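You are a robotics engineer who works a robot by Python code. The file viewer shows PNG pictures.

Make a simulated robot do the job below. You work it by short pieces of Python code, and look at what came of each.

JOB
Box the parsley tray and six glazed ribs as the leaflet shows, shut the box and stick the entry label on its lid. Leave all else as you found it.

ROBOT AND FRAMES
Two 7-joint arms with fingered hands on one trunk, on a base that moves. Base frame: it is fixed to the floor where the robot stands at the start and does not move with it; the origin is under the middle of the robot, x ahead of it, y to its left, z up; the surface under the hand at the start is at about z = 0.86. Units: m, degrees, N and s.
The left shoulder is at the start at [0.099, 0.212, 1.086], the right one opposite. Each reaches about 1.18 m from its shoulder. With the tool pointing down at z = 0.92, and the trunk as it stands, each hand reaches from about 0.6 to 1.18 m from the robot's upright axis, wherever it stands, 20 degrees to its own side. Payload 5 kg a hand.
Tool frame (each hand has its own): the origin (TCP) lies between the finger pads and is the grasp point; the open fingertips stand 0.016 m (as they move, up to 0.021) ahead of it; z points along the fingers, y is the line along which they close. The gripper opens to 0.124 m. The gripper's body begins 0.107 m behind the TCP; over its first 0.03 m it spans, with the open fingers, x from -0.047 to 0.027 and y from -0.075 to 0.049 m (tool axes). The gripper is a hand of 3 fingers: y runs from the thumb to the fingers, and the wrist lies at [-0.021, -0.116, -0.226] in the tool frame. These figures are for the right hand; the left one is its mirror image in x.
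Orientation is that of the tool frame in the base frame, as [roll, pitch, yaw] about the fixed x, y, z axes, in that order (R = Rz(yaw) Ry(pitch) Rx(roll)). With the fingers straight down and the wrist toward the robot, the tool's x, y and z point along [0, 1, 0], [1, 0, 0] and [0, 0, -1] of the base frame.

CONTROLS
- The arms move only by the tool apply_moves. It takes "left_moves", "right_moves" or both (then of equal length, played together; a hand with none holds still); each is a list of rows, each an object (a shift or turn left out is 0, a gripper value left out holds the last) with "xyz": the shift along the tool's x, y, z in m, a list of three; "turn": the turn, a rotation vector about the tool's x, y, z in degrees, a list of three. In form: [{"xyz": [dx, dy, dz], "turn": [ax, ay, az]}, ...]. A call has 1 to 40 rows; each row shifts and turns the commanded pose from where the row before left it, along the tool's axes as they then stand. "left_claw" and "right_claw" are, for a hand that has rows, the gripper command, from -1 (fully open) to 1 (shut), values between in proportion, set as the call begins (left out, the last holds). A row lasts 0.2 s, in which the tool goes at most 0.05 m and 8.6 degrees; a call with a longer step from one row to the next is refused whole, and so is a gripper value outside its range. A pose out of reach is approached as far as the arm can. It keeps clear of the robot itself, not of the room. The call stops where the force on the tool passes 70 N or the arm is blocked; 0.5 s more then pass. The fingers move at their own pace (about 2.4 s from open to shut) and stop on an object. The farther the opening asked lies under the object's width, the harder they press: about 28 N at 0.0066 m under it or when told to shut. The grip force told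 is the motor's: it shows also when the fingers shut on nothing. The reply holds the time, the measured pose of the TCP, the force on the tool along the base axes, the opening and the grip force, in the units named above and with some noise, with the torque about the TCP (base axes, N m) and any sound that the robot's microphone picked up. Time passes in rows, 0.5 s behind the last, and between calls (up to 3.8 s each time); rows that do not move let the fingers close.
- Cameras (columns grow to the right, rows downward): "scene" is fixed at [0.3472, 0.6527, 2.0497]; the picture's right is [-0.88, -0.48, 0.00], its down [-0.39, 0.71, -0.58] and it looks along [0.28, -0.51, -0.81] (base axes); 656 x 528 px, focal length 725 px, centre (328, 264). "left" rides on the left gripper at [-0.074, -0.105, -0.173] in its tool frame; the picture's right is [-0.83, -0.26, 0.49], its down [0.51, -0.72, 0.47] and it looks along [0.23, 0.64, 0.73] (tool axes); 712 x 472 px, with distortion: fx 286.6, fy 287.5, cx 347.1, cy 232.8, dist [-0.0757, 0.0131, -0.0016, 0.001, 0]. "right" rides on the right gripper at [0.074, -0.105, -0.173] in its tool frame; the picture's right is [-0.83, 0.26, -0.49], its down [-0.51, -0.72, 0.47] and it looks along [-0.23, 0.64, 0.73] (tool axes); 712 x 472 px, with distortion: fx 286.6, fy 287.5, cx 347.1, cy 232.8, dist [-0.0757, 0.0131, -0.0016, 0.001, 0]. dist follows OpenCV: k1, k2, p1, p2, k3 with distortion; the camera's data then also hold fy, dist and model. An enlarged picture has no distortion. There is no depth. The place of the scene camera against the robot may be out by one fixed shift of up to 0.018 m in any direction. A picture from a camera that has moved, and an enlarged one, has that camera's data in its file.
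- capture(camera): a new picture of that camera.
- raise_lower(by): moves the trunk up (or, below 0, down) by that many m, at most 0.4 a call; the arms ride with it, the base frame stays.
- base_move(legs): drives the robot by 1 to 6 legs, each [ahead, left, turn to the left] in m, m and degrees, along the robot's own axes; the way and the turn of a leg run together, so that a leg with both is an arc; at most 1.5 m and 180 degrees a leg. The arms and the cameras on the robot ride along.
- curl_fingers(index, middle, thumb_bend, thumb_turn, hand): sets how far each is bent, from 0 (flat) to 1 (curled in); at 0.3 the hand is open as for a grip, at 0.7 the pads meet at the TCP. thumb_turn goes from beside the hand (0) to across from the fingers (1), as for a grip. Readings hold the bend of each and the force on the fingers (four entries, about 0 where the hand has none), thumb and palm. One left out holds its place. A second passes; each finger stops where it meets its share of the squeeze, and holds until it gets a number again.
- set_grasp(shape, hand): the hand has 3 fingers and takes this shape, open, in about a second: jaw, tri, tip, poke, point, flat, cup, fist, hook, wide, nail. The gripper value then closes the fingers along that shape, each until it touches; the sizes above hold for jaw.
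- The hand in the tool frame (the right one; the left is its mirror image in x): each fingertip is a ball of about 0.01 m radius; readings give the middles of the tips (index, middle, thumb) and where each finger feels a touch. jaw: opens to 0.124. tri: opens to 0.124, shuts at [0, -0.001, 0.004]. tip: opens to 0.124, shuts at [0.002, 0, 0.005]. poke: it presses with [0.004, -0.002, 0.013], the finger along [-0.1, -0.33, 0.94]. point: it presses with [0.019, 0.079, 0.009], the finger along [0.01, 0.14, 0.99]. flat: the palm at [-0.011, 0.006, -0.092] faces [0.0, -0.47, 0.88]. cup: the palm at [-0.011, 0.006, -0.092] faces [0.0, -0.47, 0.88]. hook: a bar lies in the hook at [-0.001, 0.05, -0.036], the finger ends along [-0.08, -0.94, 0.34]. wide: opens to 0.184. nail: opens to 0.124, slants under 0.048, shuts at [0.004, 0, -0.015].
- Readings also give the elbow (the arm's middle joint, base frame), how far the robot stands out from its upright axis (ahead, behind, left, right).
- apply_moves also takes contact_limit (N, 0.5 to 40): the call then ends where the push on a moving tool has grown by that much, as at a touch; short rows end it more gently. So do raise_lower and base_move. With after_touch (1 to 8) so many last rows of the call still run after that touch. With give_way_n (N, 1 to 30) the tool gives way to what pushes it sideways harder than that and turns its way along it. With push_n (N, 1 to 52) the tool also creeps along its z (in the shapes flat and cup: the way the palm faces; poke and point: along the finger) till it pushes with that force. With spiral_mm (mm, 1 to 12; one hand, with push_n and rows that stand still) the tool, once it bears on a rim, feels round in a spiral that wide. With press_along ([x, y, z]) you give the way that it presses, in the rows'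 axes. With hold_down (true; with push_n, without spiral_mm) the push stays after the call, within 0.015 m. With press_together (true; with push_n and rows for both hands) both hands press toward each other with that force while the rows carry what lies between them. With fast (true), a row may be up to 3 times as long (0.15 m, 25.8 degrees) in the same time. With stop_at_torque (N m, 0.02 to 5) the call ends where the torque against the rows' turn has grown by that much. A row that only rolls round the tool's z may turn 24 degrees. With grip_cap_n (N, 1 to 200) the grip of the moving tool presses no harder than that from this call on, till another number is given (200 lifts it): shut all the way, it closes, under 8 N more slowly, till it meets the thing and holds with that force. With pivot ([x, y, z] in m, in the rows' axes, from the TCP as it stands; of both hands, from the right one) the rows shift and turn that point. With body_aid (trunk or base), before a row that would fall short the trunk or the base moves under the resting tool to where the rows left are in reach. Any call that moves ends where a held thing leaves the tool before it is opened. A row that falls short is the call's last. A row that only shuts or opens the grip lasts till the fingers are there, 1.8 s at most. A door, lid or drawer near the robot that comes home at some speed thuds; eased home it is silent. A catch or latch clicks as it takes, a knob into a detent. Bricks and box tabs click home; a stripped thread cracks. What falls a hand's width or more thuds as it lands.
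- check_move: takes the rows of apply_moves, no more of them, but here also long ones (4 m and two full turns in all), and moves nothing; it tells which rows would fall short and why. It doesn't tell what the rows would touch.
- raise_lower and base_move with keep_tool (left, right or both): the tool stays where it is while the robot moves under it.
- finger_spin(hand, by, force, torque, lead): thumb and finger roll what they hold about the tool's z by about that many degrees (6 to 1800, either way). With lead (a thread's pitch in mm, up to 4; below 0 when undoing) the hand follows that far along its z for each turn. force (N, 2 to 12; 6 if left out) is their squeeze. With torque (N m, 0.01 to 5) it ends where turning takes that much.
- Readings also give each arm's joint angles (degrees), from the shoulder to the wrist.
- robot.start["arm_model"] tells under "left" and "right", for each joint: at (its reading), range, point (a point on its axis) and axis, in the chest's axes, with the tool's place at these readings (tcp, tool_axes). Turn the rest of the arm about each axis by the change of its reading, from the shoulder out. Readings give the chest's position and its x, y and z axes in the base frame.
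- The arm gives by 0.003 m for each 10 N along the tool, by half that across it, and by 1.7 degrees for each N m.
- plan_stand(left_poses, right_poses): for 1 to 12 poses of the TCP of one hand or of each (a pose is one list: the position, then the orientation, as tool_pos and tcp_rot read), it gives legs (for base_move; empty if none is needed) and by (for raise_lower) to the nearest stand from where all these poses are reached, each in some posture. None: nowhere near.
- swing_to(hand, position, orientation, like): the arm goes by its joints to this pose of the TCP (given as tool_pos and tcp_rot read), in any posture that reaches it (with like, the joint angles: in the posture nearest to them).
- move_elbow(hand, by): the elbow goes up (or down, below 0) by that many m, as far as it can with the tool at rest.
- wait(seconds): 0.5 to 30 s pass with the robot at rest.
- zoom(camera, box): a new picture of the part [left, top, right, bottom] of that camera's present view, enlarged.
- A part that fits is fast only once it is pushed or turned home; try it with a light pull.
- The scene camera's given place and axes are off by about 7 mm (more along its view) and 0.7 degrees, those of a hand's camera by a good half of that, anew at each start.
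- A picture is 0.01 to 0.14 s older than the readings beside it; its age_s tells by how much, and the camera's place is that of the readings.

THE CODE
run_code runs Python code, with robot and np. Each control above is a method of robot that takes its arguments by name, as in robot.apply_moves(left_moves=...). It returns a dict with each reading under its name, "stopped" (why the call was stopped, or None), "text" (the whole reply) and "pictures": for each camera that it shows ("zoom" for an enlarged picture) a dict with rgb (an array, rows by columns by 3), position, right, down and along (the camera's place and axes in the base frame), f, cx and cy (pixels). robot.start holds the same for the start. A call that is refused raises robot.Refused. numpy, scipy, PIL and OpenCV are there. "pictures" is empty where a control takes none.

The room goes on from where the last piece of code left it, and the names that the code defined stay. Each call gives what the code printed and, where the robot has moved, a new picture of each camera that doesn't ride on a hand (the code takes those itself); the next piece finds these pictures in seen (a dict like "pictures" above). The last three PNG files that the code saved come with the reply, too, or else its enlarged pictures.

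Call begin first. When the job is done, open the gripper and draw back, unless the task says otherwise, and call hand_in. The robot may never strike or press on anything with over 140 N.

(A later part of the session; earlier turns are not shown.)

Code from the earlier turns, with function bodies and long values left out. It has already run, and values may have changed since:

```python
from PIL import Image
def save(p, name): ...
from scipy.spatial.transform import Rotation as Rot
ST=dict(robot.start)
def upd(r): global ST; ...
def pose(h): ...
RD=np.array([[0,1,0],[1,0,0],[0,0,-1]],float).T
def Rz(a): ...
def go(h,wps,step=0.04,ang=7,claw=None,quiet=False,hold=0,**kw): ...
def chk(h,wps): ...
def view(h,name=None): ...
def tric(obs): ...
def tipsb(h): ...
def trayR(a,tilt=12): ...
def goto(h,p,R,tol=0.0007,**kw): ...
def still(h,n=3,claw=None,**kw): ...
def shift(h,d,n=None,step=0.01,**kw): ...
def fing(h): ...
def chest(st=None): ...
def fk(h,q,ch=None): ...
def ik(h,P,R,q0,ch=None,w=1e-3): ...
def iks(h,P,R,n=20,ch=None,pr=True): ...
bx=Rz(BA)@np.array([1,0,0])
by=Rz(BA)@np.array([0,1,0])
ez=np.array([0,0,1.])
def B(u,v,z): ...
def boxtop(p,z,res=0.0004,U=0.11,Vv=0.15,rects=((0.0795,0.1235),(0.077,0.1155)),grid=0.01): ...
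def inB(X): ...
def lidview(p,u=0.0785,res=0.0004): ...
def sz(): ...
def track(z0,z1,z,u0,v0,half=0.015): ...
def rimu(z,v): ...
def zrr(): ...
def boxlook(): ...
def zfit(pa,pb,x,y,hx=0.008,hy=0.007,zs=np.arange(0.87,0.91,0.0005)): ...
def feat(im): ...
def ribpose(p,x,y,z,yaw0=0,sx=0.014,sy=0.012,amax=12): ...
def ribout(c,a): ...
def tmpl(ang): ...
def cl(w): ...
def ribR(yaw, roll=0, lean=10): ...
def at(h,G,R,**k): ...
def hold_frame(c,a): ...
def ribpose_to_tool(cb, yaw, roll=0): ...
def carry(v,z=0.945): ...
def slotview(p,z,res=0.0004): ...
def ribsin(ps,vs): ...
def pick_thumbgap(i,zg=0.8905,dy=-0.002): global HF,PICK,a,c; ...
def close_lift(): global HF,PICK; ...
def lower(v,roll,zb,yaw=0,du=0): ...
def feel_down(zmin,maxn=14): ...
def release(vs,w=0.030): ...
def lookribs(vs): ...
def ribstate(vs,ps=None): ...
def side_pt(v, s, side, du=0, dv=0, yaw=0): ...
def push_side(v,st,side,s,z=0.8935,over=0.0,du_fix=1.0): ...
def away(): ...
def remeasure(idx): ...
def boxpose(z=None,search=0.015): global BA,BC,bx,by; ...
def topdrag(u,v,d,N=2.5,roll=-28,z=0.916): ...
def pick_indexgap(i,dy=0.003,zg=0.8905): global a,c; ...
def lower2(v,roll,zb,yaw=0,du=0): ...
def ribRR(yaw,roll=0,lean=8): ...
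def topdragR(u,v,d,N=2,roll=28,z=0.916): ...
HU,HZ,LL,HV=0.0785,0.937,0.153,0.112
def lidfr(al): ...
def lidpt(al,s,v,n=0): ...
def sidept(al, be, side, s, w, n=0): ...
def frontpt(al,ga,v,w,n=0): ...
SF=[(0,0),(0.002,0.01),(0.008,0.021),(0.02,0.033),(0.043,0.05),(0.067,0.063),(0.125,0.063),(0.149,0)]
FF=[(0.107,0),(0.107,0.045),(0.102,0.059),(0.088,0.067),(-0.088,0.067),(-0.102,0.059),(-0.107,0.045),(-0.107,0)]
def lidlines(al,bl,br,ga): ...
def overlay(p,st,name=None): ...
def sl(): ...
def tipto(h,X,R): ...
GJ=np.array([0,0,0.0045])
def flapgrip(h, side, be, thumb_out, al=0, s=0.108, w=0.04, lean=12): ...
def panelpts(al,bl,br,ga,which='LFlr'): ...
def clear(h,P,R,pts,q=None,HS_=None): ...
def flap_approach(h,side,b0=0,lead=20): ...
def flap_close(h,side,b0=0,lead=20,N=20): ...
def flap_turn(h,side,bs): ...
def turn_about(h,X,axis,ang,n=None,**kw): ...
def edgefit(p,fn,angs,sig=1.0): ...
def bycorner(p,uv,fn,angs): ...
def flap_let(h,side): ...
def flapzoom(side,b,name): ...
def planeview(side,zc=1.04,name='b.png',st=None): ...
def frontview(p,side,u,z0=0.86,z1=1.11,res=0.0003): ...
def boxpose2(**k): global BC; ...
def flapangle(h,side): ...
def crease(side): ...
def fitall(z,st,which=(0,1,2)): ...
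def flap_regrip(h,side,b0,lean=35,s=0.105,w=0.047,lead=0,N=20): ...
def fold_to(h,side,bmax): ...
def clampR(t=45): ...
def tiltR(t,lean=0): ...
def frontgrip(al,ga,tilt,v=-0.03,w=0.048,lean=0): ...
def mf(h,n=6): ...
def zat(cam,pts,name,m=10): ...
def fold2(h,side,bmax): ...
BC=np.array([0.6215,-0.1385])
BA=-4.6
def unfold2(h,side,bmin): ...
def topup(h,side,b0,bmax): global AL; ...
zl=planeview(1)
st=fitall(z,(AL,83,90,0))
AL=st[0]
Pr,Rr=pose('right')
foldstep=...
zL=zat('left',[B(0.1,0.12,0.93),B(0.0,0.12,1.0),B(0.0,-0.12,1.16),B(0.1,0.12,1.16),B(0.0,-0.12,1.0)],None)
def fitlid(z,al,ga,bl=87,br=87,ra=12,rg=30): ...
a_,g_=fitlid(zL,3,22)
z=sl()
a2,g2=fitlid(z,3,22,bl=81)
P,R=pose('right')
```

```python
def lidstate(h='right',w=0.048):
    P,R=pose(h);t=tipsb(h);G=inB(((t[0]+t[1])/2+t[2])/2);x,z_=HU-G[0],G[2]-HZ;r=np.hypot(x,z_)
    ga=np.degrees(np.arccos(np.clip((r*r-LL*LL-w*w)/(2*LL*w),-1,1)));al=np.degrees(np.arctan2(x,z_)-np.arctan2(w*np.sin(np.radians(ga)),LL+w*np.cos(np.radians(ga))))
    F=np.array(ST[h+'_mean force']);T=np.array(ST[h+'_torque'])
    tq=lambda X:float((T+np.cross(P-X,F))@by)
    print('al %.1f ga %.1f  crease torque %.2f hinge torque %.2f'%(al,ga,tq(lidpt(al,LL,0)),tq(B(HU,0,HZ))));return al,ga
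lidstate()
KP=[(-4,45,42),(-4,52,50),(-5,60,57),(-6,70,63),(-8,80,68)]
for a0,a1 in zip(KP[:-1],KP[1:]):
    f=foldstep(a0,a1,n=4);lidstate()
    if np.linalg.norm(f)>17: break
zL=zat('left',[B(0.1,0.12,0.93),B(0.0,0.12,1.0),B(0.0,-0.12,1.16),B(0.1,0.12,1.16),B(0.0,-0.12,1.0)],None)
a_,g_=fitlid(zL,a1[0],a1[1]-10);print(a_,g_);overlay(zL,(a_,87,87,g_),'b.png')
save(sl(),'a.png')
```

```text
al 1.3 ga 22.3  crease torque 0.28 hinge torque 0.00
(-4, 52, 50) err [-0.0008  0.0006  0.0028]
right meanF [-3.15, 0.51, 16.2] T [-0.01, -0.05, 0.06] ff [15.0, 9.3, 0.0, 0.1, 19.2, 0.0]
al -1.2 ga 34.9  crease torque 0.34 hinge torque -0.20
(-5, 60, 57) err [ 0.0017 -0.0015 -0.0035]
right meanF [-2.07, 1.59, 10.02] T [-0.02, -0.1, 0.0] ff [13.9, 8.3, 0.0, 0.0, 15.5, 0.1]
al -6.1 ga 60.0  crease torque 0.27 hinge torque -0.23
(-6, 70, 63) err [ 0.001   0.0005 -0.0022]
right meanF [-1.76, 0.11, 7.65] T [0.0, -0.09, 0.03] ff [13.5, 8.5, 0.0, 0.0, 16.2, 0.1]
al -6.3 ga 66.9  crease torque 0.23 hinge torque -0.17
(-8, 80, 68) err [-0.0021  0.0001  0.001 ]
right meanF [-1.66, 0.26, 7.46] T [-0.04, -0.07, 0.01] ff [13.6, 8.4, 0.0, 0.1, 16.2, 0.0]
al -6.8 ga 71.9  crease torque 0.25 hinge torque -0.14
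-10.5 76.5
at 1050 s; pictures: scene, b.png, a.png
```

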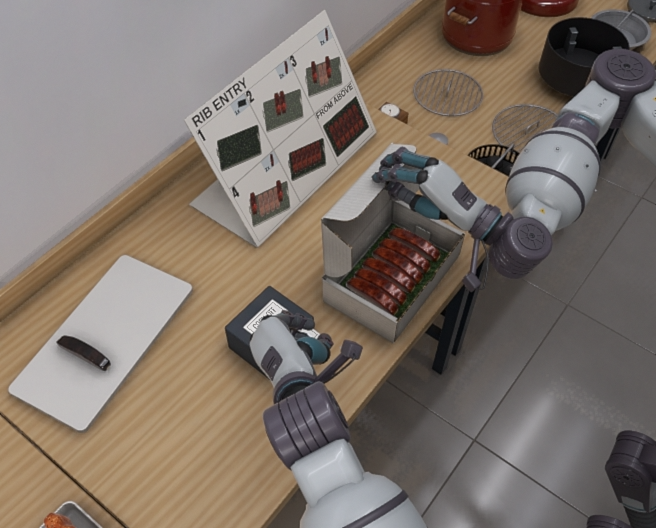

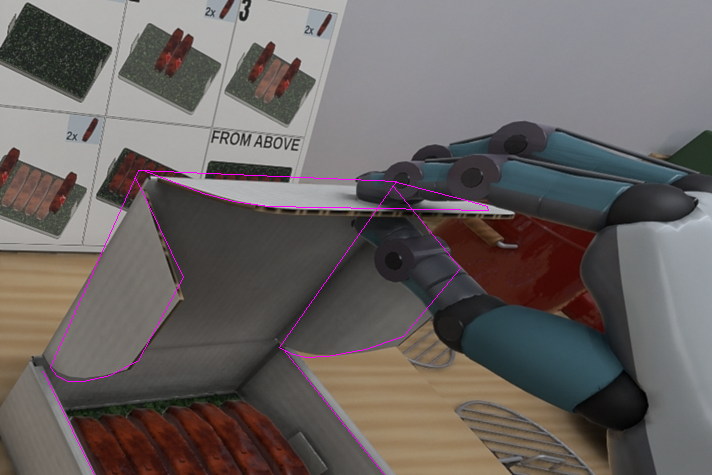

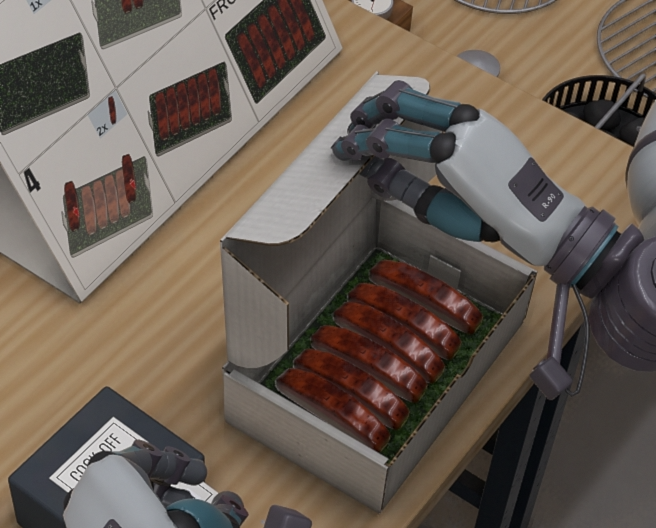

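```python
print(ST['right_elbow'],ST['right_joint angles'])
KP=[(-8,80,68),(-8,92,74),(-8,103,79),(-8,114,84)]
print(chk('right',[frontgrip(*k,v=-0.01) for k in KP]))
for a0,a1 in zip(KP[:-1],KP[1:]):
    f=foldstep(a0,a1,n=4);al_,ga_=lidstate();print(ST['right_elbow'],ST['right_joint angles'])
    if np.linalg.norm(f)>15: break
zL=zat('left',[B(0.1,0.12,0.93),B(0.0,0.12,1.0),B(0.0,-0.12,1.12),B(0.1,0.12,1.12),B(0.0,-0.12,1.0)],None)
overlay(zL,(al_,87,87,ga_),'b.png')
z=sl();z['cam']='scene';overlay(z,(al_,87,87,ga_),'a.png')
```

```text
[0.378, -0.5839, 1.1031] [129.8, 37.9, -93.6, 128.2, -13.8, -97.2, 91.1]
every row is in reach
right fingertips at the last pose, as now bent (base frame): [[0.675, -0.144, 1.083], [0.672, -0.167, 1.084], [0.669, -0.151, 1.066]]
(-8, 92, 74) err [ 0.0011  0.0003 -0.0004]
right meanF [-1.39, 1.29, 7.36] T [-0.04, -0.19, 0.02] ff [14.7, 8.2, 0.1, 0.1, 16.1, 0.0]
al -8.1 ga 86.9  crease torque 0.17 hinge torque -0.22
[0.3796, -0.581, 1.092] [129.4, 37.4, -97.6, 127.7, -22.2, -98.7, 93.0]
(-8, 103, 79) err [0.0014 0.0008 0.0001]
right meanF [-1.13, 0.68, 6.8] T [-0.06, -0.15, -0.03] ff [15.0, 8.6, 0.0, 0.0, 16.7, 0.0]
al -8.4 ga 97.7  crease torque 0.20 hinge torque -0.13
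[0.382, -0.5798, 1.0802] [127.7, 37.2, -100.1, 126.6, -30.3, -99.2, 94.4]
(-8, 114, 84) err [-0.0019  0.0004  0.0012]
right meanF [-1.13, 0.86, 8.27] T [-0.04, -0.25, -0.04] ff [16.1, 9.4, 0.0, 0.0, 17.5, 0.0]
al -7.3 ga 106.9  crease torque 0.18 hinge torque -0.17
[0.3844, -0.5797, 1.0718] [126.9, 37.0, -103.0, 125.4, -36.9, -99.8, 96.5]
at 1057 s; pictures: scene, b.png, a.png
```

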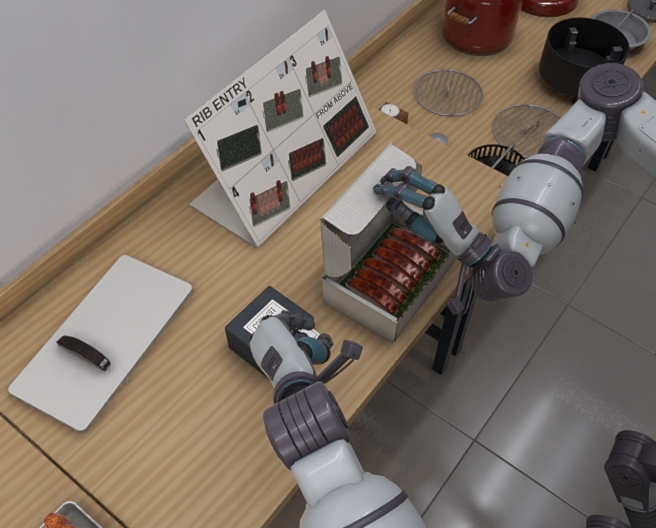

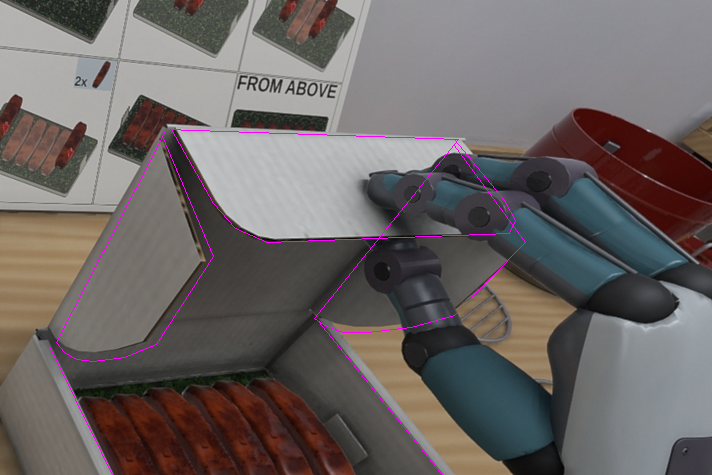

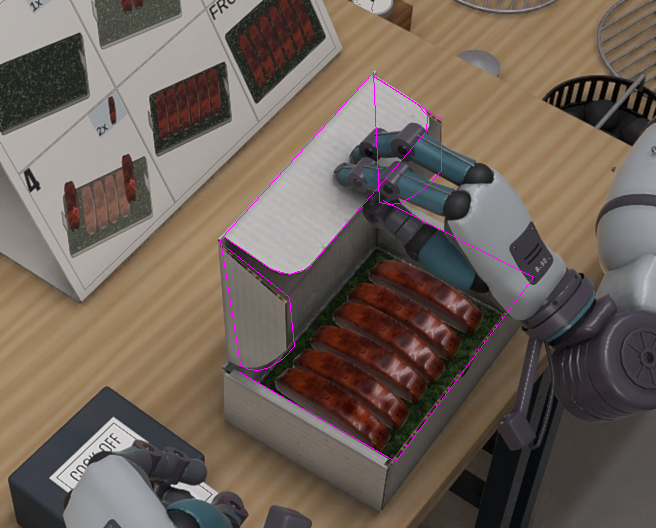

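```python
KP=[(-8,114,84),(-6,98,80),(-4,82,75),(-3,76,72)]
for a0,a1 in zip(KP[:-1],KP[1:]):
    f=foldstep(a0,a1,n=4);al_,ga_=lidstate()
    if f[2]<0.6: break
P,R=pose('right')
still('right',5,claw=cl(0.035));fing('right')
go('right',[(P-0.06*R[:,2],R)],step=0.012,quiet=True)
go('right',[(B(-0.07,-0.03,1.15),tiltR(35))],quiet=True)
zL=zat('left',[B(0.1,0.12,0.93),B(0.0,0.12,1.0),B(0.0,-0.12,1.12),B(0.1,0.12,1.12),B(0.0,-0.12,1.0)],None)
a_,g_=fitlid(zL,-3,75,ra=4,rg=15);print(a_,g_);overlay(zL,(a_,87,87,g_),'b.png')
z=sl();z['cam']='scene';a2,g2=fitlid(z,-3,75,bl=81,ra=4,rg=15);print(a2,g2);overlay(z,(a2,81,89,g2),'a.png')
```

```text
(-6, 98, 80) err [ 0.0021 -0.0008 -0.0022]
right meanF [-0.63, 1.09, 3.56] T [-0.01, -0.12, -0.02] ff [13.3, 7.4, 0.0, 0.0, 16.7, 0.1]
al -6.4 ga 95.5  crease torque 0.06 hinge torque -0.11
(-4, 82, 75) err [ 0.0009  0.     -0.0027]
right meanF [0.04, 0.64, 1.14] T [-0.02, -0.07, 0.0] ff [12.0, 6.6, 0.0, 0.1, 16.8, 0.0]
al -3.5 ga 81.0  crease torque -0.01 hinge torque -0.03
(-3, 76, 72) err [ 0.0007 -0.0012  0.0018]
right meanF [0.18, -0.46, 0.07] T [0.01, -0.02, 0.01] ff [11.0, 5.6, 0.0, 0.1, 17.4, 0.0]
al -2.2 ga 66.5  crease torque -0.01 hinge torque 0.02
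right jaw [0.58, 0.59, 0.59, 1.0] [[0.0076, 0.0272, 0.0055], [-0.015, 0.0275, 0.0048], [-0.0009, -0.0277, 0.0024]] w 0.0345 ff [0.0, 0.1, 0.0, 0.0, 0.0, 0.1] touch None
-6.75 77.5
-2.0 67.0
at 1070 s; pictures: scene, b.png, a.png
```

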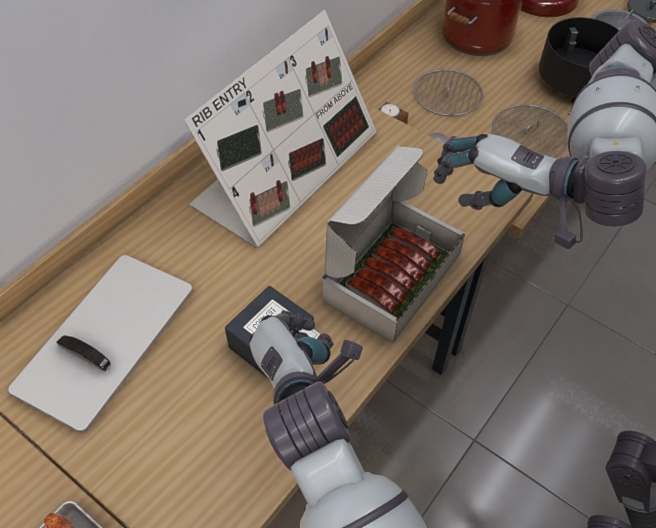

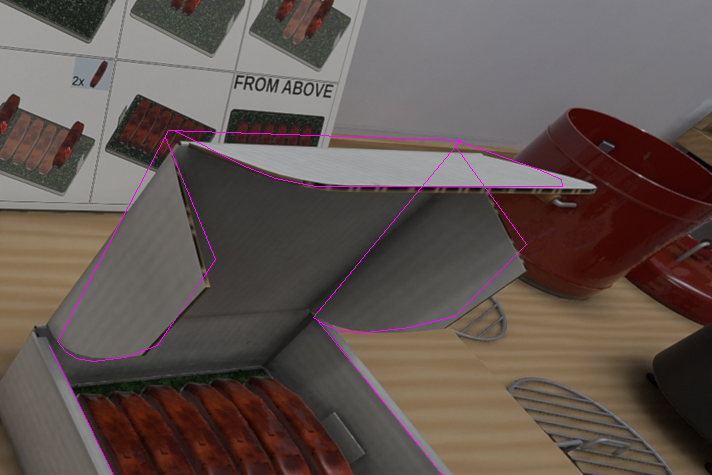

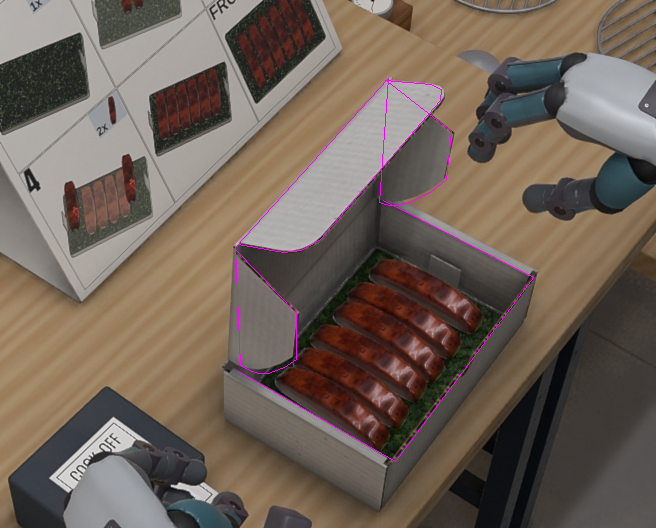

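```python
AL=-2.0
def lidgrip(al,sT,v=0.0,psi=62,nT=0.0448,off=0):
    d,nn=lidfr(al);D=(nT+0.0125)/np.tan(np.radians(psi))
    T=lidpt(al,sT,v,nT-off);F=lidpt(al,sT-D,v,-0.0125-off)
    R=tiltR(psi-90+al);return (T+F)/2-R@np.array([0,0,0.004]),R
def sT_for(ga,nT=0.0448):
    g=np.radians(ga);w=(nT+0.0125*np.cos(g))/np.sin(g);return LL+w*np.cos(g)+0.0125*np.sin(g)
print([round(sT_for(g),4) for g in (67,80,85,90,100,105,110)])
W=[lidgrip(AL,0.22,off=0.004),lidgrip(AL,sT_for(85))]+[lidgrip(a,sT_for(85)) for a in (20,40,60)]+[lidgrip(70,sT_for(105))]
print(chk('right',W))
cp,cR=chest()
for dz in (0,0.1,0.18):
    ch=(cp+np.array([0,0,dz]),cR);q=np.array(ST['right_joint angles']);print(dz)
    for P,R in W:
        q,e=ik('right',P,R,q,ch);print(np.round(q),round(e,3),np.round(fk('right',q,ch)[2][3],2))
    q=np.array(ST['left_joint angles']);q,e=ik('left',B(0.1,0.04,0.91),Rz(BA-90)@RD,q,ch);print('L',np.round(q),round(e,3),np.round(fk('left',q,ch)[2][3],2))
```

```text
[np.float64(0.1856), np.float64(0.1736), np.float64(0.1695), np.float64(0.1655), np.float64(0.1578), np.float64(0.1539), np.float64(0.15)]
every row is in reach
right fingertips at the last pose, as now bent (base frame): [[0.582, -0.124, 0.986], [0.579, -0.147, 0.986], [0.539, -0.127, 0.951]]
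0
[ 141.   21.  -74.   68.   90. -110.   55.] 0.0 [ 0.42 -0.45  1.21]
[ 138.   23.  -75.   74.   89. -108.   58.] 0.0 [ 0.42 -0.47  1.19]
[ 136.   32.  -74.  102.   74. -102.   73.] 0.0 [ 0.4  -0.54  1.17]
[ 134.   35.  -77.  123.   55. -102.   86.] 0.0 [ 0.38 -0.57  1.15]
[ 131.   35.  -87.  137.   28. -108.   96.] 0.0 [ 0.39 -0.56  1.12]
[ 126.   34.  -94.  139.   10. -110.   97.] 0.0 [ 0.39 -0.56  1.08]
L [120.  26. -73.  73. 109. -79. -52.] 0.0 [0.42 0.29 1.05]
0.1
[ 129.   22.  -67.   76.   80. -111.   58.] 0.0 [ 0.43 -0.47  1.22]
[ 125.   24.  -68.   80.   78. -108.   59.] 0.0 [ 0.43 -0.48  1.19]
[ 120.   31.  -66.  107.   62. -105.   73.] 0.0 [ 0.4  -0.54  1.16]
[ 116.   34.  -71.  126.   40. -105.   82.] 0.0 [ 0.39 -0.56  1.13]
[ 107.   34.  -79.  137.    7. -109.   85.] 0.0 [ 0.37 -0.56  1.06]
[ 105.   35.  -89.  136.  -10. -107.   88.] 0.0 [ 0.36 -0.56  1.04]
L [114.  26. -75.  73. 106. -73. -55.] 0.0 [0.41 0.29 1.1 ]
0.18
[ 123.   24.  -69.   80.   78. -106.   59.] 0.0 [ 0.43 -0.49  1.26]
[ 120.   26.  -70.   83.   76. -103.   60.] 0.0 [ 0.42 -0.49  1.23]
[116.  33. -71. 109.  57. -99.  75.] 0.0 [ 0.39 -0.55  1.21]
[ 112.   36.  -78.  126.   33. -100.   86.] 0.0 [ 0.38 -0.57  1.17]
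[ 103.   35.  -88.  134.   -1. -105.   90.] 0.0 [ 0.36 -0.57  1.11]
[ 101.   35.  -95.  132.  -18. -104.   94.] 0.0 [ 0.35 -0.56  1.09]
L [109.  26. -77.  70. 105. -69. -59.] 0.0 [0.41 0.28 1.14]
at 1070 s; pictures: scene
```

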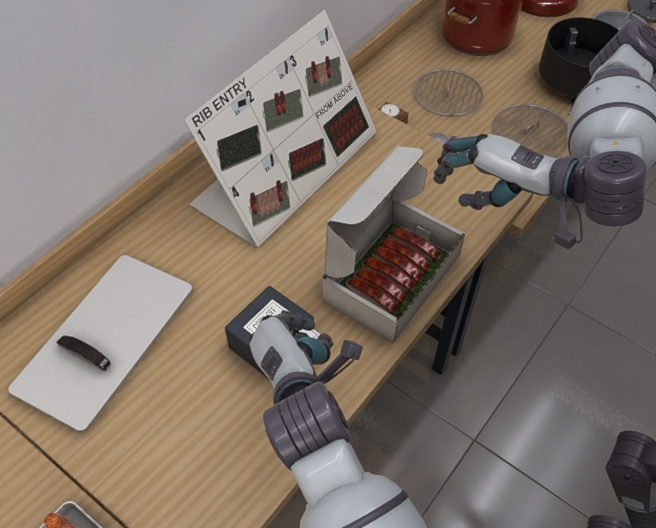

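```python
r=upd(robot.raise_lower(by=0.15));print(r['stopped'],r['chest position'])
go('left',[(B(-0.02,0.30,1.08),clampR())],quiet=True);print(ST['left_elbow'])
boxpose2();print(BC,BA)
P,R=lidgrip(AL,0.24,off=0.004)
go('right',[(P+0.03*ez,R)],claw=cl(0.045),quiet=True)
goto('right',P,R);fing('right');print(ST['right_elbow'],ST['right_joint angles'])
P,R=lidgrip(AL,0.195,off=0.004)
goto('right',P,R,step=0.01,contact_limit=3)
def tl(al):
    d,nn=lidfr(al);return np.round([[(t-B(HU,0,HZ))@d,(t-B(HU,0,HZ))@nn,(t-B(HU,0,HZ))@by] for t in tipsb('right')],4)
print(tl(AL))
zat('left',[B(0.12,0.12,0.93),B(0.0,0.12,1.0),B(0.0,-0.12,1.16),B(0.12,0.12,1.16),B(0.0,-0.12,1.0)],'b.png')
save(sl(),'a.png')
```

```text
None [-0.0631, -0.1068, 1.2369]
[0.1499, 0.5146, 1.0834]
0.84 4.6 1.0 | 0.91 2.6 1.2 | 0.75 5.0 -0.2 | 0.72 2.4 0.2 | BC [ 0.6207 -0.1353] BA -7.046310137072685
[ 0.6205 -0.1368] -7.046310137072685
right pos [0.6954, -0.1469, 1.1659] rot [-150.0, 0.2, 83.3] F [-1.1, -0.3, -0.6] T [0.01, 0.02, 0.02] w 0.0435 g 0.0
right jaw [0.55, 0.56, 0.57, 1.0] [[0.0081, 0.0323, 0.0053], [-0.0145, 0.0327, 0.005], [-0.0004, -0.0331, 0.0036]] w 0.0435 ff [0.0, 0.0, 0.1, 0.1, 0.1, 0.0] touch None
[0.4053, -0.4685, 1.2836] [123.7, 22.2, -75.6, 71.3, 83.8, -103.7, 54.9]
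right pos [0.6969, -0.1468, 1.1193] rot [-150.0, -0.4, 82.8] F [-0.1, -0.2, 0.2] T [-0.02, -0.01, 0.01] w 0.0435 g 0.0
[[ 0.1624 -0.0182  0.0076]
 [ 0.1623 -0.0186 -0.015 ]
 [ 0.1945  0.0388 -0.0009]]
at 1084 s; pictures: scene, b.png, a.png
```

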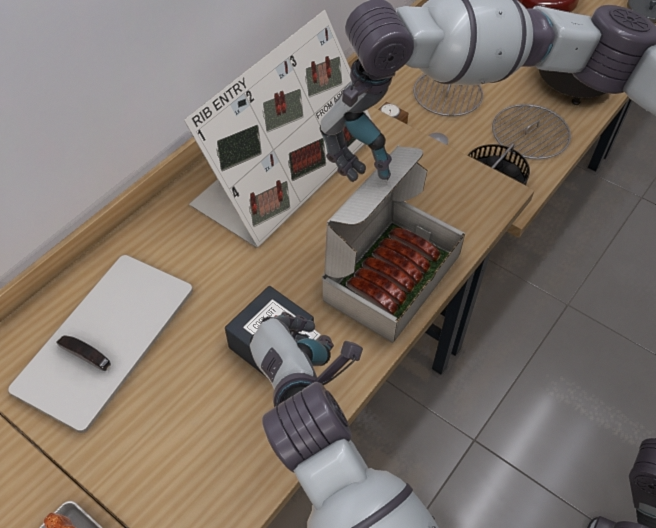

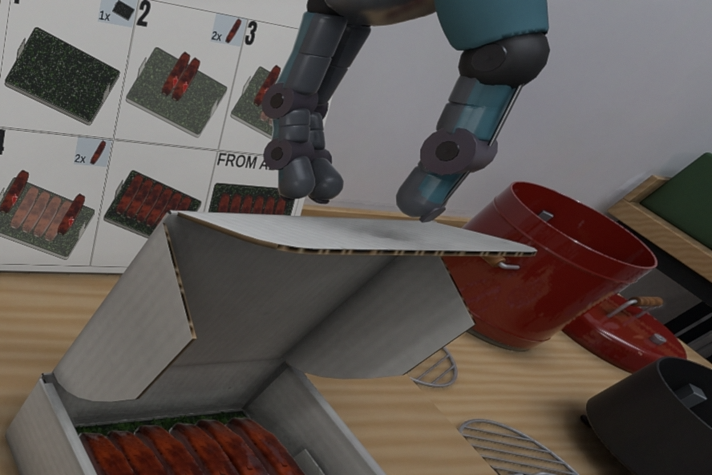

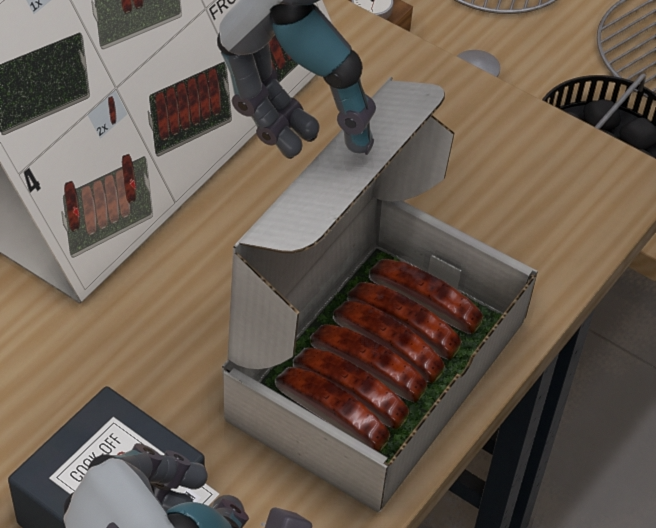

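```python
def lg(al,sT,off=-0.0015,**kw):
    P,R=lidgrip(al,sT,off=off);r=go('right',[(P,R)],step=0.006,ang=2.5,quiet=True,hold=1,**kw)
    f=mf('right',4);P,R=pose('right')
    print('  al',al,'tips',tl(al).tolist(),'hingeT %.2f'%((np.array(ST['right_torque'])+np.cross(P-B(HU,0,HZ),f))@by));return f
lg(AL,0.172,off=0.003)
lg(AL+3,0.171)
for a in (9,16,22,27,32,38,45):
    f=lg(a,0.171)
    if np.linalg.norm(f)>7: break
zL=zat('left',[B(0.1,0.12,0.9),B(-0.1,0.12,0.93),B(-0.1,-0.12,1.08),B(0.1,0.12,1.1),B(-0.1,-0.12,0.93)],None)
overlay(zL,(a,87,87,85),'b.png')
z=sl();z['cam']='scene';overlay(z,(a,87,87,85),'a.png')
```

```text
right meanF [0.09, -0.39, 0.5] T [-0.02, 0.01, 0.03] ff [0.0, 0.1, 0.0, 0.0, 0.4, 0.0]
  al -2.0 tips [[0.1428, -0.0132, 0.0088], [0.143, -0.0136, -0.0138], [0.175, 0.0438, 0.0007]] hingeT 0.03
right meanF [-0.04, 0.22, 0.42] T [0.01, -0.01, 0.01] ff [0.1, 0.1, 0.1, 0.1, 0.2, 0.1]
  al 1.0 tips [[0.14, -0.0117, 0.0091], [0.1399, -0.0122, -0.0135], [0.1727, 0.0454, 0.0007]] hingeT -0.01
right meanF [0.59, -0.35, 0.58] T [-0.02, -0.01, -0.01] ff [0.3, 0.3, 0.0, 0.0, 0.2, 0.0]
  al 9 tips [[0.138, -0.0086, 0.0075], [0.1381, -0.0091, -0.0151], [0.1708, 0.0484, -0.0012]] hingeT 0.11
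right meanF [0.84, -0.38, 0.18] T [0.03, -0.05, 0.0] ff [0.7, 0.3, 0.1, 0.1, 0.2, 0.0]
  al 16 tips [[0.1406, -0.0102, 0.0082], [0.1412, -0.0112, -0.0157], [0.1736, 0.045, -0.0013]] hingeT 0.10
right meanF [0.68, -0.32, 0.78] T [0.01, 0.04, -0.04] ff [0.6, 0.2, 0.1, 0.0, 1.0, 0.0]
  al 22 tips [[0.14, -0.0092, 0.0103], [0.1386, -0.0093, -0.0146], [0.1707, 0.0483, 0.0002]] hingeT 0.20
right meanF [0.4, 0.09, 1.43] T [0.03, 0.01, 0.02] ff [0.5, 0.2, 0.0, 0.0, 1.1, 0.0]
  al 27 tips [[0.1383, -0.0107, 0.0082], [0.1389, -0.0108, -0.0156], [0.1705, 0.0473, 0.0001]] hingeT 0.19
right meanF [0.77, 0.25, 1.07] T [0.03, -0.02, -0.03] ff [0.7, 0.6, 0.0, 0.1, 0.7, 0.1]
  al 32 tips [[0.1403, -0.0101, 0.0066], [0.1408, -0.0101, -0.0172], [0.1714, 0.0468, -0.0017]] hingeT 0.18
right meanF [0.24, -0.5, 1.04] T [-0.01, 0.07, 0.01] ff [0.2, 0.4, 0.0, 0.1, 0.8, 0.1]
  al 38 tips [[0.1398, -0.0115, 0.009], [0.1406, -0.0112, -0.0155], [0.1721, 0.0466, 0.0008]] hingeT 0.22
right meanF [1.03, 0.08, 1.11] T [0.0, -0.01, 0.01] ff [0.6, 0.6, 0.0, 0.0, 0.2, 0.1]
  al 45 tips [[0.1426, -0.0066, 0.0078], [0.1409, -0.0054, -0.0144], [0.1697, 0.0454, 0.0007]] hingeT 0.23
at 1105 s; pictures: scene, b.png, a.png
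```

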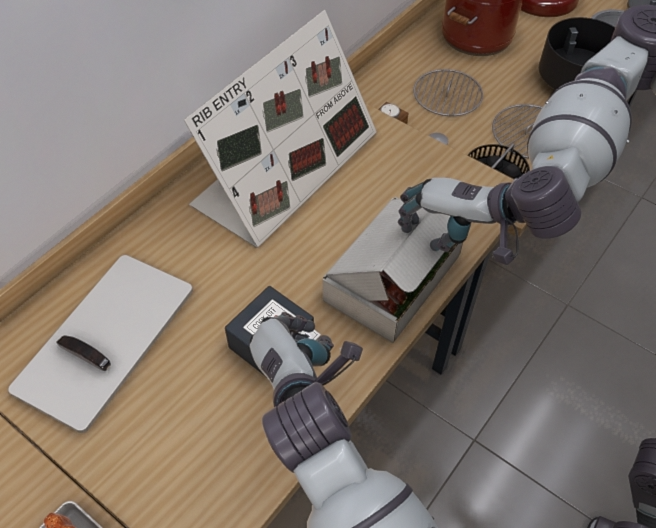

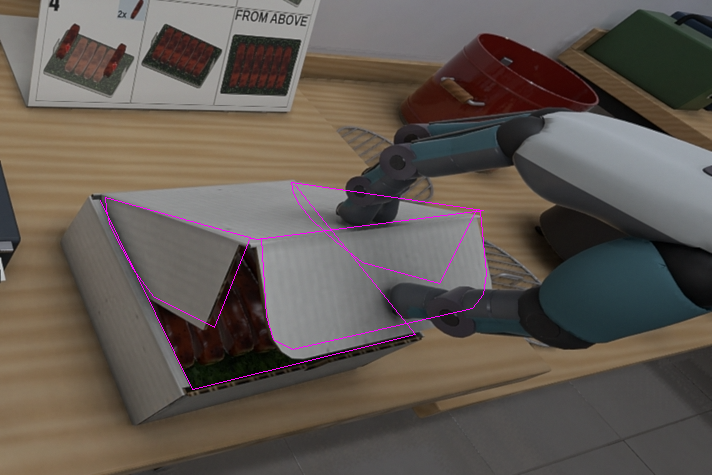

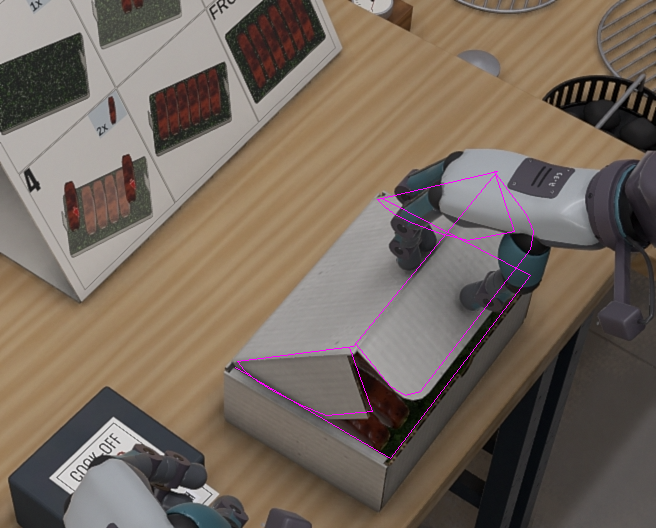

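```python
for a in (50,55):
    f=lg(a,0.171,off=0)
zL=zat('left',[B(0.1,0.12,0.9),B(-0.1,0.12,0.93),B(-0.1,-0.12,1.05),B(0.1,0.12,1.0),B(-0.1,-0.12,0.9)],None)
a_,g_=fitlid(zL,56,82,ra=4,rg=10);print(a_,g_)
overlay(zL,(a_,87,87,g_),'b.png')
RB=Rot.from_rotvec(by*np.radians(8)).as_matrix()@Rz(BA-90-4)@RD
print(RB)
PB=B(0.112,0.015,0.918)
print(chk('left',[(B(0.03,0.30,1.09),RB),(B(0.125,0.2,1.06),RB),(B(0.125,0.015,1.03),RB),(PB,RB)]))
```

```text
right meanF [-0.51, 0.35, 1.38] T [0.03, 0.06, -0.03] ff [0.3, 0.4, 0.0, 0.1, 1.1, 0.1]
  al 50 tips [[0.1424, -0.0101, 0.0083], [0.1406, -0.0088, -0.0139], [0.1711, 0.042, 0.0007]] hingeT 0.19
right meanF [-0.39, 0.56, 1.37] T [-0.01, 0.01, -0.04] ff [0.3, 0.7, 0.0, 0.0, 0.7, 0.0]
  al 55 tips [[0.1397, -0.0119, 0.008], [0.1389, -0.0101, -0.014], [0.1688, 0.0401, 0.0004]] hingeT 0.16
56.5 84.5
[[ 0.9718 -0.1909 -0.1381]
 [-0.1904 -0.9816  0.0171]
 [-0.1388  0.0097 -0.9903]]
every row is in reach
left fingertips at the last pose, as now bent (base frame): [[0.721, -0.15, 0.916], [0.745, -0.155, 0.913], [0.736, -0.119, 0.915]]
at 1108 s; pictures: scene, b.png
```

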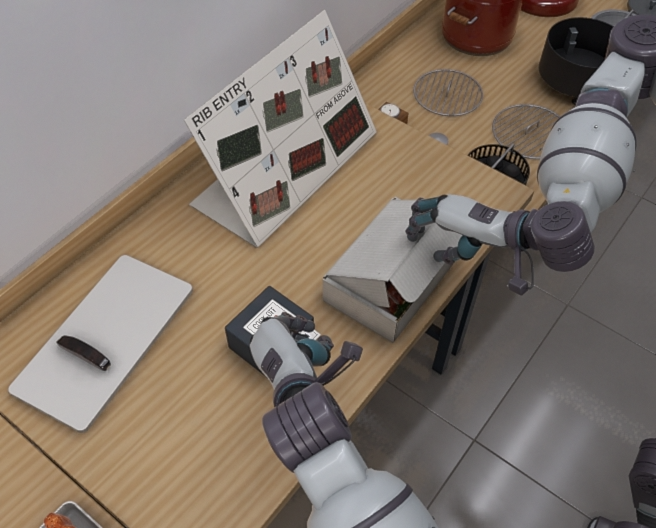

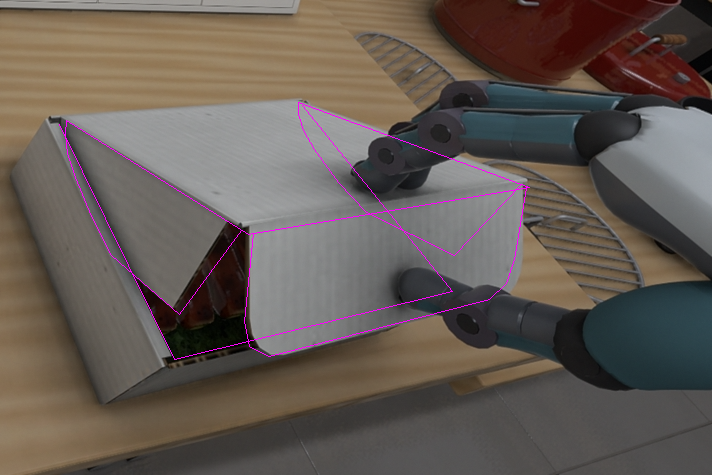

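```python
def rot_pose(P,R,X,axis,ang):
    Q=Rot.from_rotvec(np.array(axis)*np.radians(ang)).as_matrix();return X+Q@(P-X),Q@R
P,R=pose('right');t=tipsb('right');Fc=(t[0]+t[1])/2
W1=rot_pose(P,R,Fc,-by,14);W2=rot_pose(*W1,B(HU,0,HZ),-by,14)
print(chk('right',[W1,W2]),ST['right_joint angles'],ST['right_elbow'])
ZB=[B(0.1,0.12,0.9),B(-0.1,0.12,0.93),B(-0.1,-0.12,1.03),B(0.1,0.12,0.98),B(-0.1,-0.12,0.9)]
for i in range(2):
    turn_about('right',Fc,-by,5);mf('right',4);print(tl(56).tolist())
zL=zat('left',ZB,None)
a_,g_=fitlid(zL,56,95,ra=4,rg=12);print(a_,g_)
overlay(zL,(a_,87,87,g_),'b.png')
z=sl();z['cam']='scene';overlay(z,(a_,87,87,g_),'a.png')
```

```text
every row is in reach
right fingertips at the last pose, as now bent (base frame): [[0.574, -0.123, 0.997], [0.571, -0.146, 0.997], [0.538, -0.127, 0.95]] [113.5, 35.6, -94.8, 130.5, 19.7, -99.5, 98.4] [0.3601, -0.569, 1.1949]
ff [0.0, 0.0, 0.0, 0.0, 1.1, 0.1] F [0.2, -0.1, 1.3] T [-0.01, 0.04, -0.02] Taxis -0.07 w 0.045 stopped in row 4 (right hand): the held thing left the tool; the commanded pose is now the measured one
right meanF [-0.66, 0.34, 1.12] T [0.01, 0.01, -0.01] ff [0.0, 0.1, 0.1, 0.1, 0.9, 0.0]
[[0.1369, -0.016, 0.0077], [0.138, -0.0162, -0.0157], [0.1661, 0.0439, 0.0]]
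ff [0.1, 0.1, 0.1, 0.1, 2.0, 0.0] F [-1.4, -0.1, 1.3] T [-0.02, 0.07, 0.01] Taxis -0.12 w 0.0431 
right meanF [-1.75, -0.12, 1.26] T [0.01, 0.07, 0.05] ff [0.0, 0.1, 0.0, 0.0, 1.6, 0.0]
[[0.138, -0.0158, 0.0074], [0.139, -0.0159, -0.016], [0.162, 0.0456, -0.0009]]
56.25 93.0
at 1113 s; pictures: scene, b.png, a.png
```

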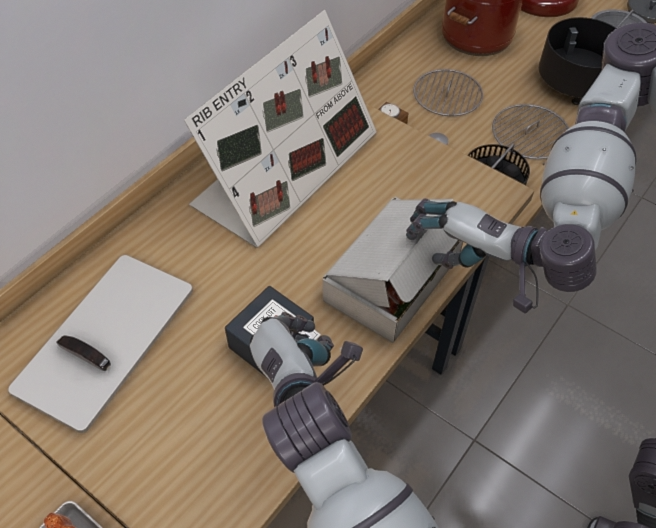

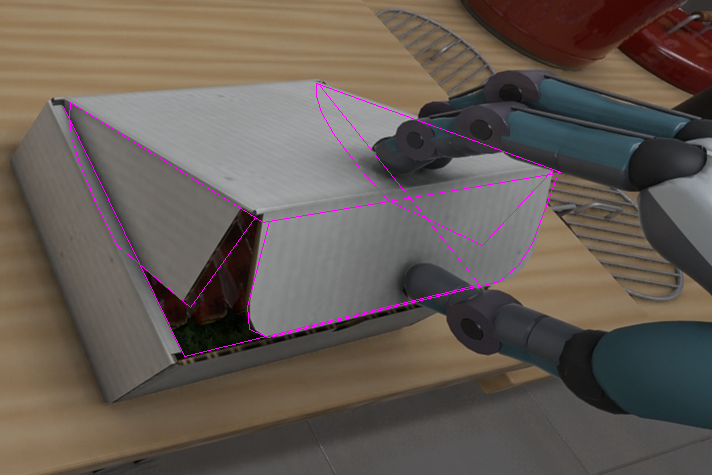

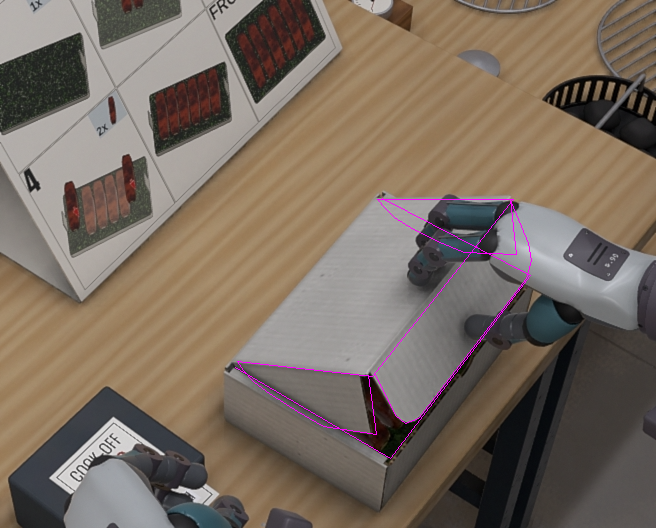

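```python
BC=BC-0.003*bx[:2]
print(tl(56).tolist())
d,nn=lidfr(56+16)
for i in range(2):
    shift('right',-0.004*d-0.0015*nn*0+0.001*(-ez),step=0.002,quiet=True);mf('right',4);print(tl(56).tolist())
zL=zat('left',ZB,None)
a_,g_=fitlid(zL,57,103,ra=4,rg=12);print(a_,g_)
overlay(zL,(a_,87,87,g_),'b.png')
z=sl();z['cam']='scene';overlay(z,(a_,87,87,g_),'a.png')
p=view('right');overlay(p,(a_,87,87,g_),'c.png')
```

```text
[[0.1355, -0.0175, 0.0074], [0.1365, -0.0175, -0.016], [0.1595, 0.0439, -0.0009]]
right meanF [-1.81, 0.3, 1.56] T [0.02, 0.12, 0.01] ff [0.0, 0.1, 0.0, 0.0, 2.4, 0.0]
[[0.1308, -0.0189, 0.0075], [0.1318, -0.0189, -0.0159], [0.1548, 0.0435, -0.0009]]
right meanF [-2.52, 0.08, 1.55] T [0.01, 0.06, -0.04] ff [0.0, 0.0, 0.1, 0.0, 2.9, 0.1]
[[0.126, -0.018, 0.0088], [0.127, -0.0181, -0.0146], [0.1489, 0.0434, 0.0009]]
55.75 105.0
at 1116 s; pictures: scene, b.png, a.png, c.png
```

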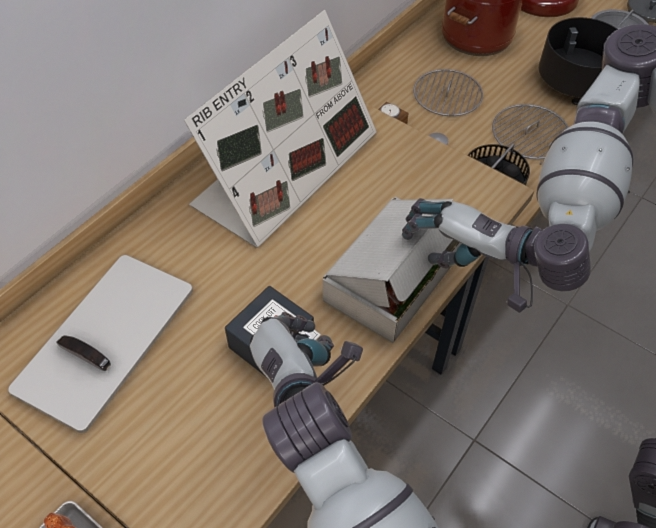

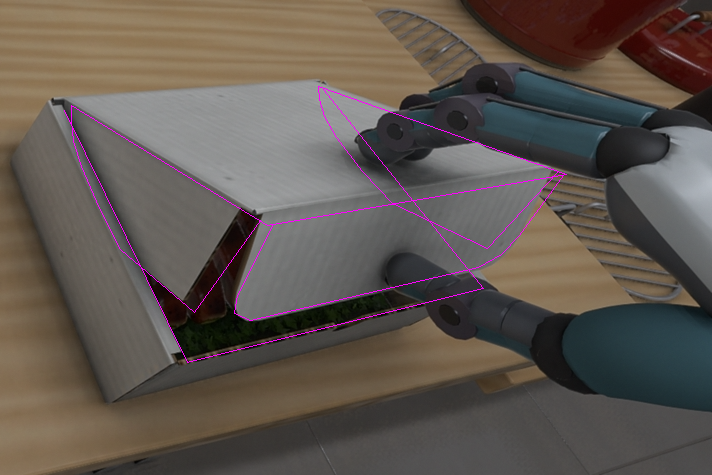

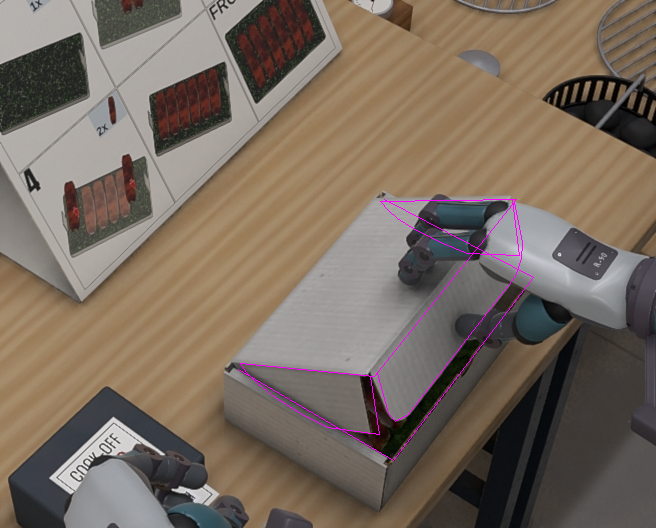

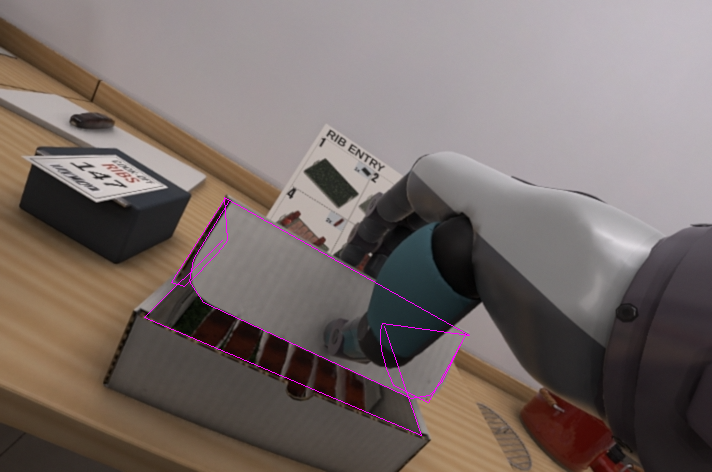

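```python
HX=B(HU,0,HZ)
for i in range(3):
    r=turn_about('right',HX,-by,4);f=mf('right',4);print(np.round([inB(t) for t in tipsb('right')],4).tolist())
    if np.linalg.norm(f)>5.5: break
zL=zat('left',ZB,'b.png')
save(sl(),'a.png')
save(view('right'),'c.png')
```

```text
ff [0.0, 0.0, 0.0, 0.1, 2.2, 0.0] F [-1.5, -1.1, 1.2] T [-0.02, 0.08, 0.02] Taxis -0.15 w 0.0445 
right meanF [-1.8, -0.13, 1.32] T [0.02, 0.08, 0.01] ff [0.1, 0.0, 0.0, 0.1, 2.3, 0.0]
[[-0.0231, 0.0089, 1.0158], [-0.0239, -0.0145, 1.0166], [-0.0743, 0.0005, 0.9739]]
ff [0.1, 0.0, 0.0, 0.1, 2.8, 0.0] F [-1.9, -0.1, 1.1] T [-0.01, 0.11, -0.01] Taxis -0.15 w 0.0448 
right meanF [-2.26, -0.17, 1.32] T [0.02, 0.09, -0.01] ff [0.0, 0.0, 0.0, 0.0, 2.7, 0.1]
[[-0.0266, 0.0077, 1.0086], [-0.0275, -0.0157, 1.0093], [-0.0747, -0.0006, 0.9638]]
ff [0.0, 0.0, 0.1, 0.0, 2.9, 0.0] F [-2.7, -0.3, 1.1] T [0.02, 0.06, -0.01] Taxis -0.10 w 0.0434 
right meanF [-2.66, -0.61, 1.02] T [0.01, 0.08, -0.04] ff [0.0, 0.0, 0.1, 0.0, 2.3, 0.1]
[[-0.0311, 0.0092, 1.0009], [-0.032, -0.0142, 1.0014], [-0.0771, 0.0, 0.9534]]
at 1122 s; pictures: scene, b.png, a.png, c.png
```

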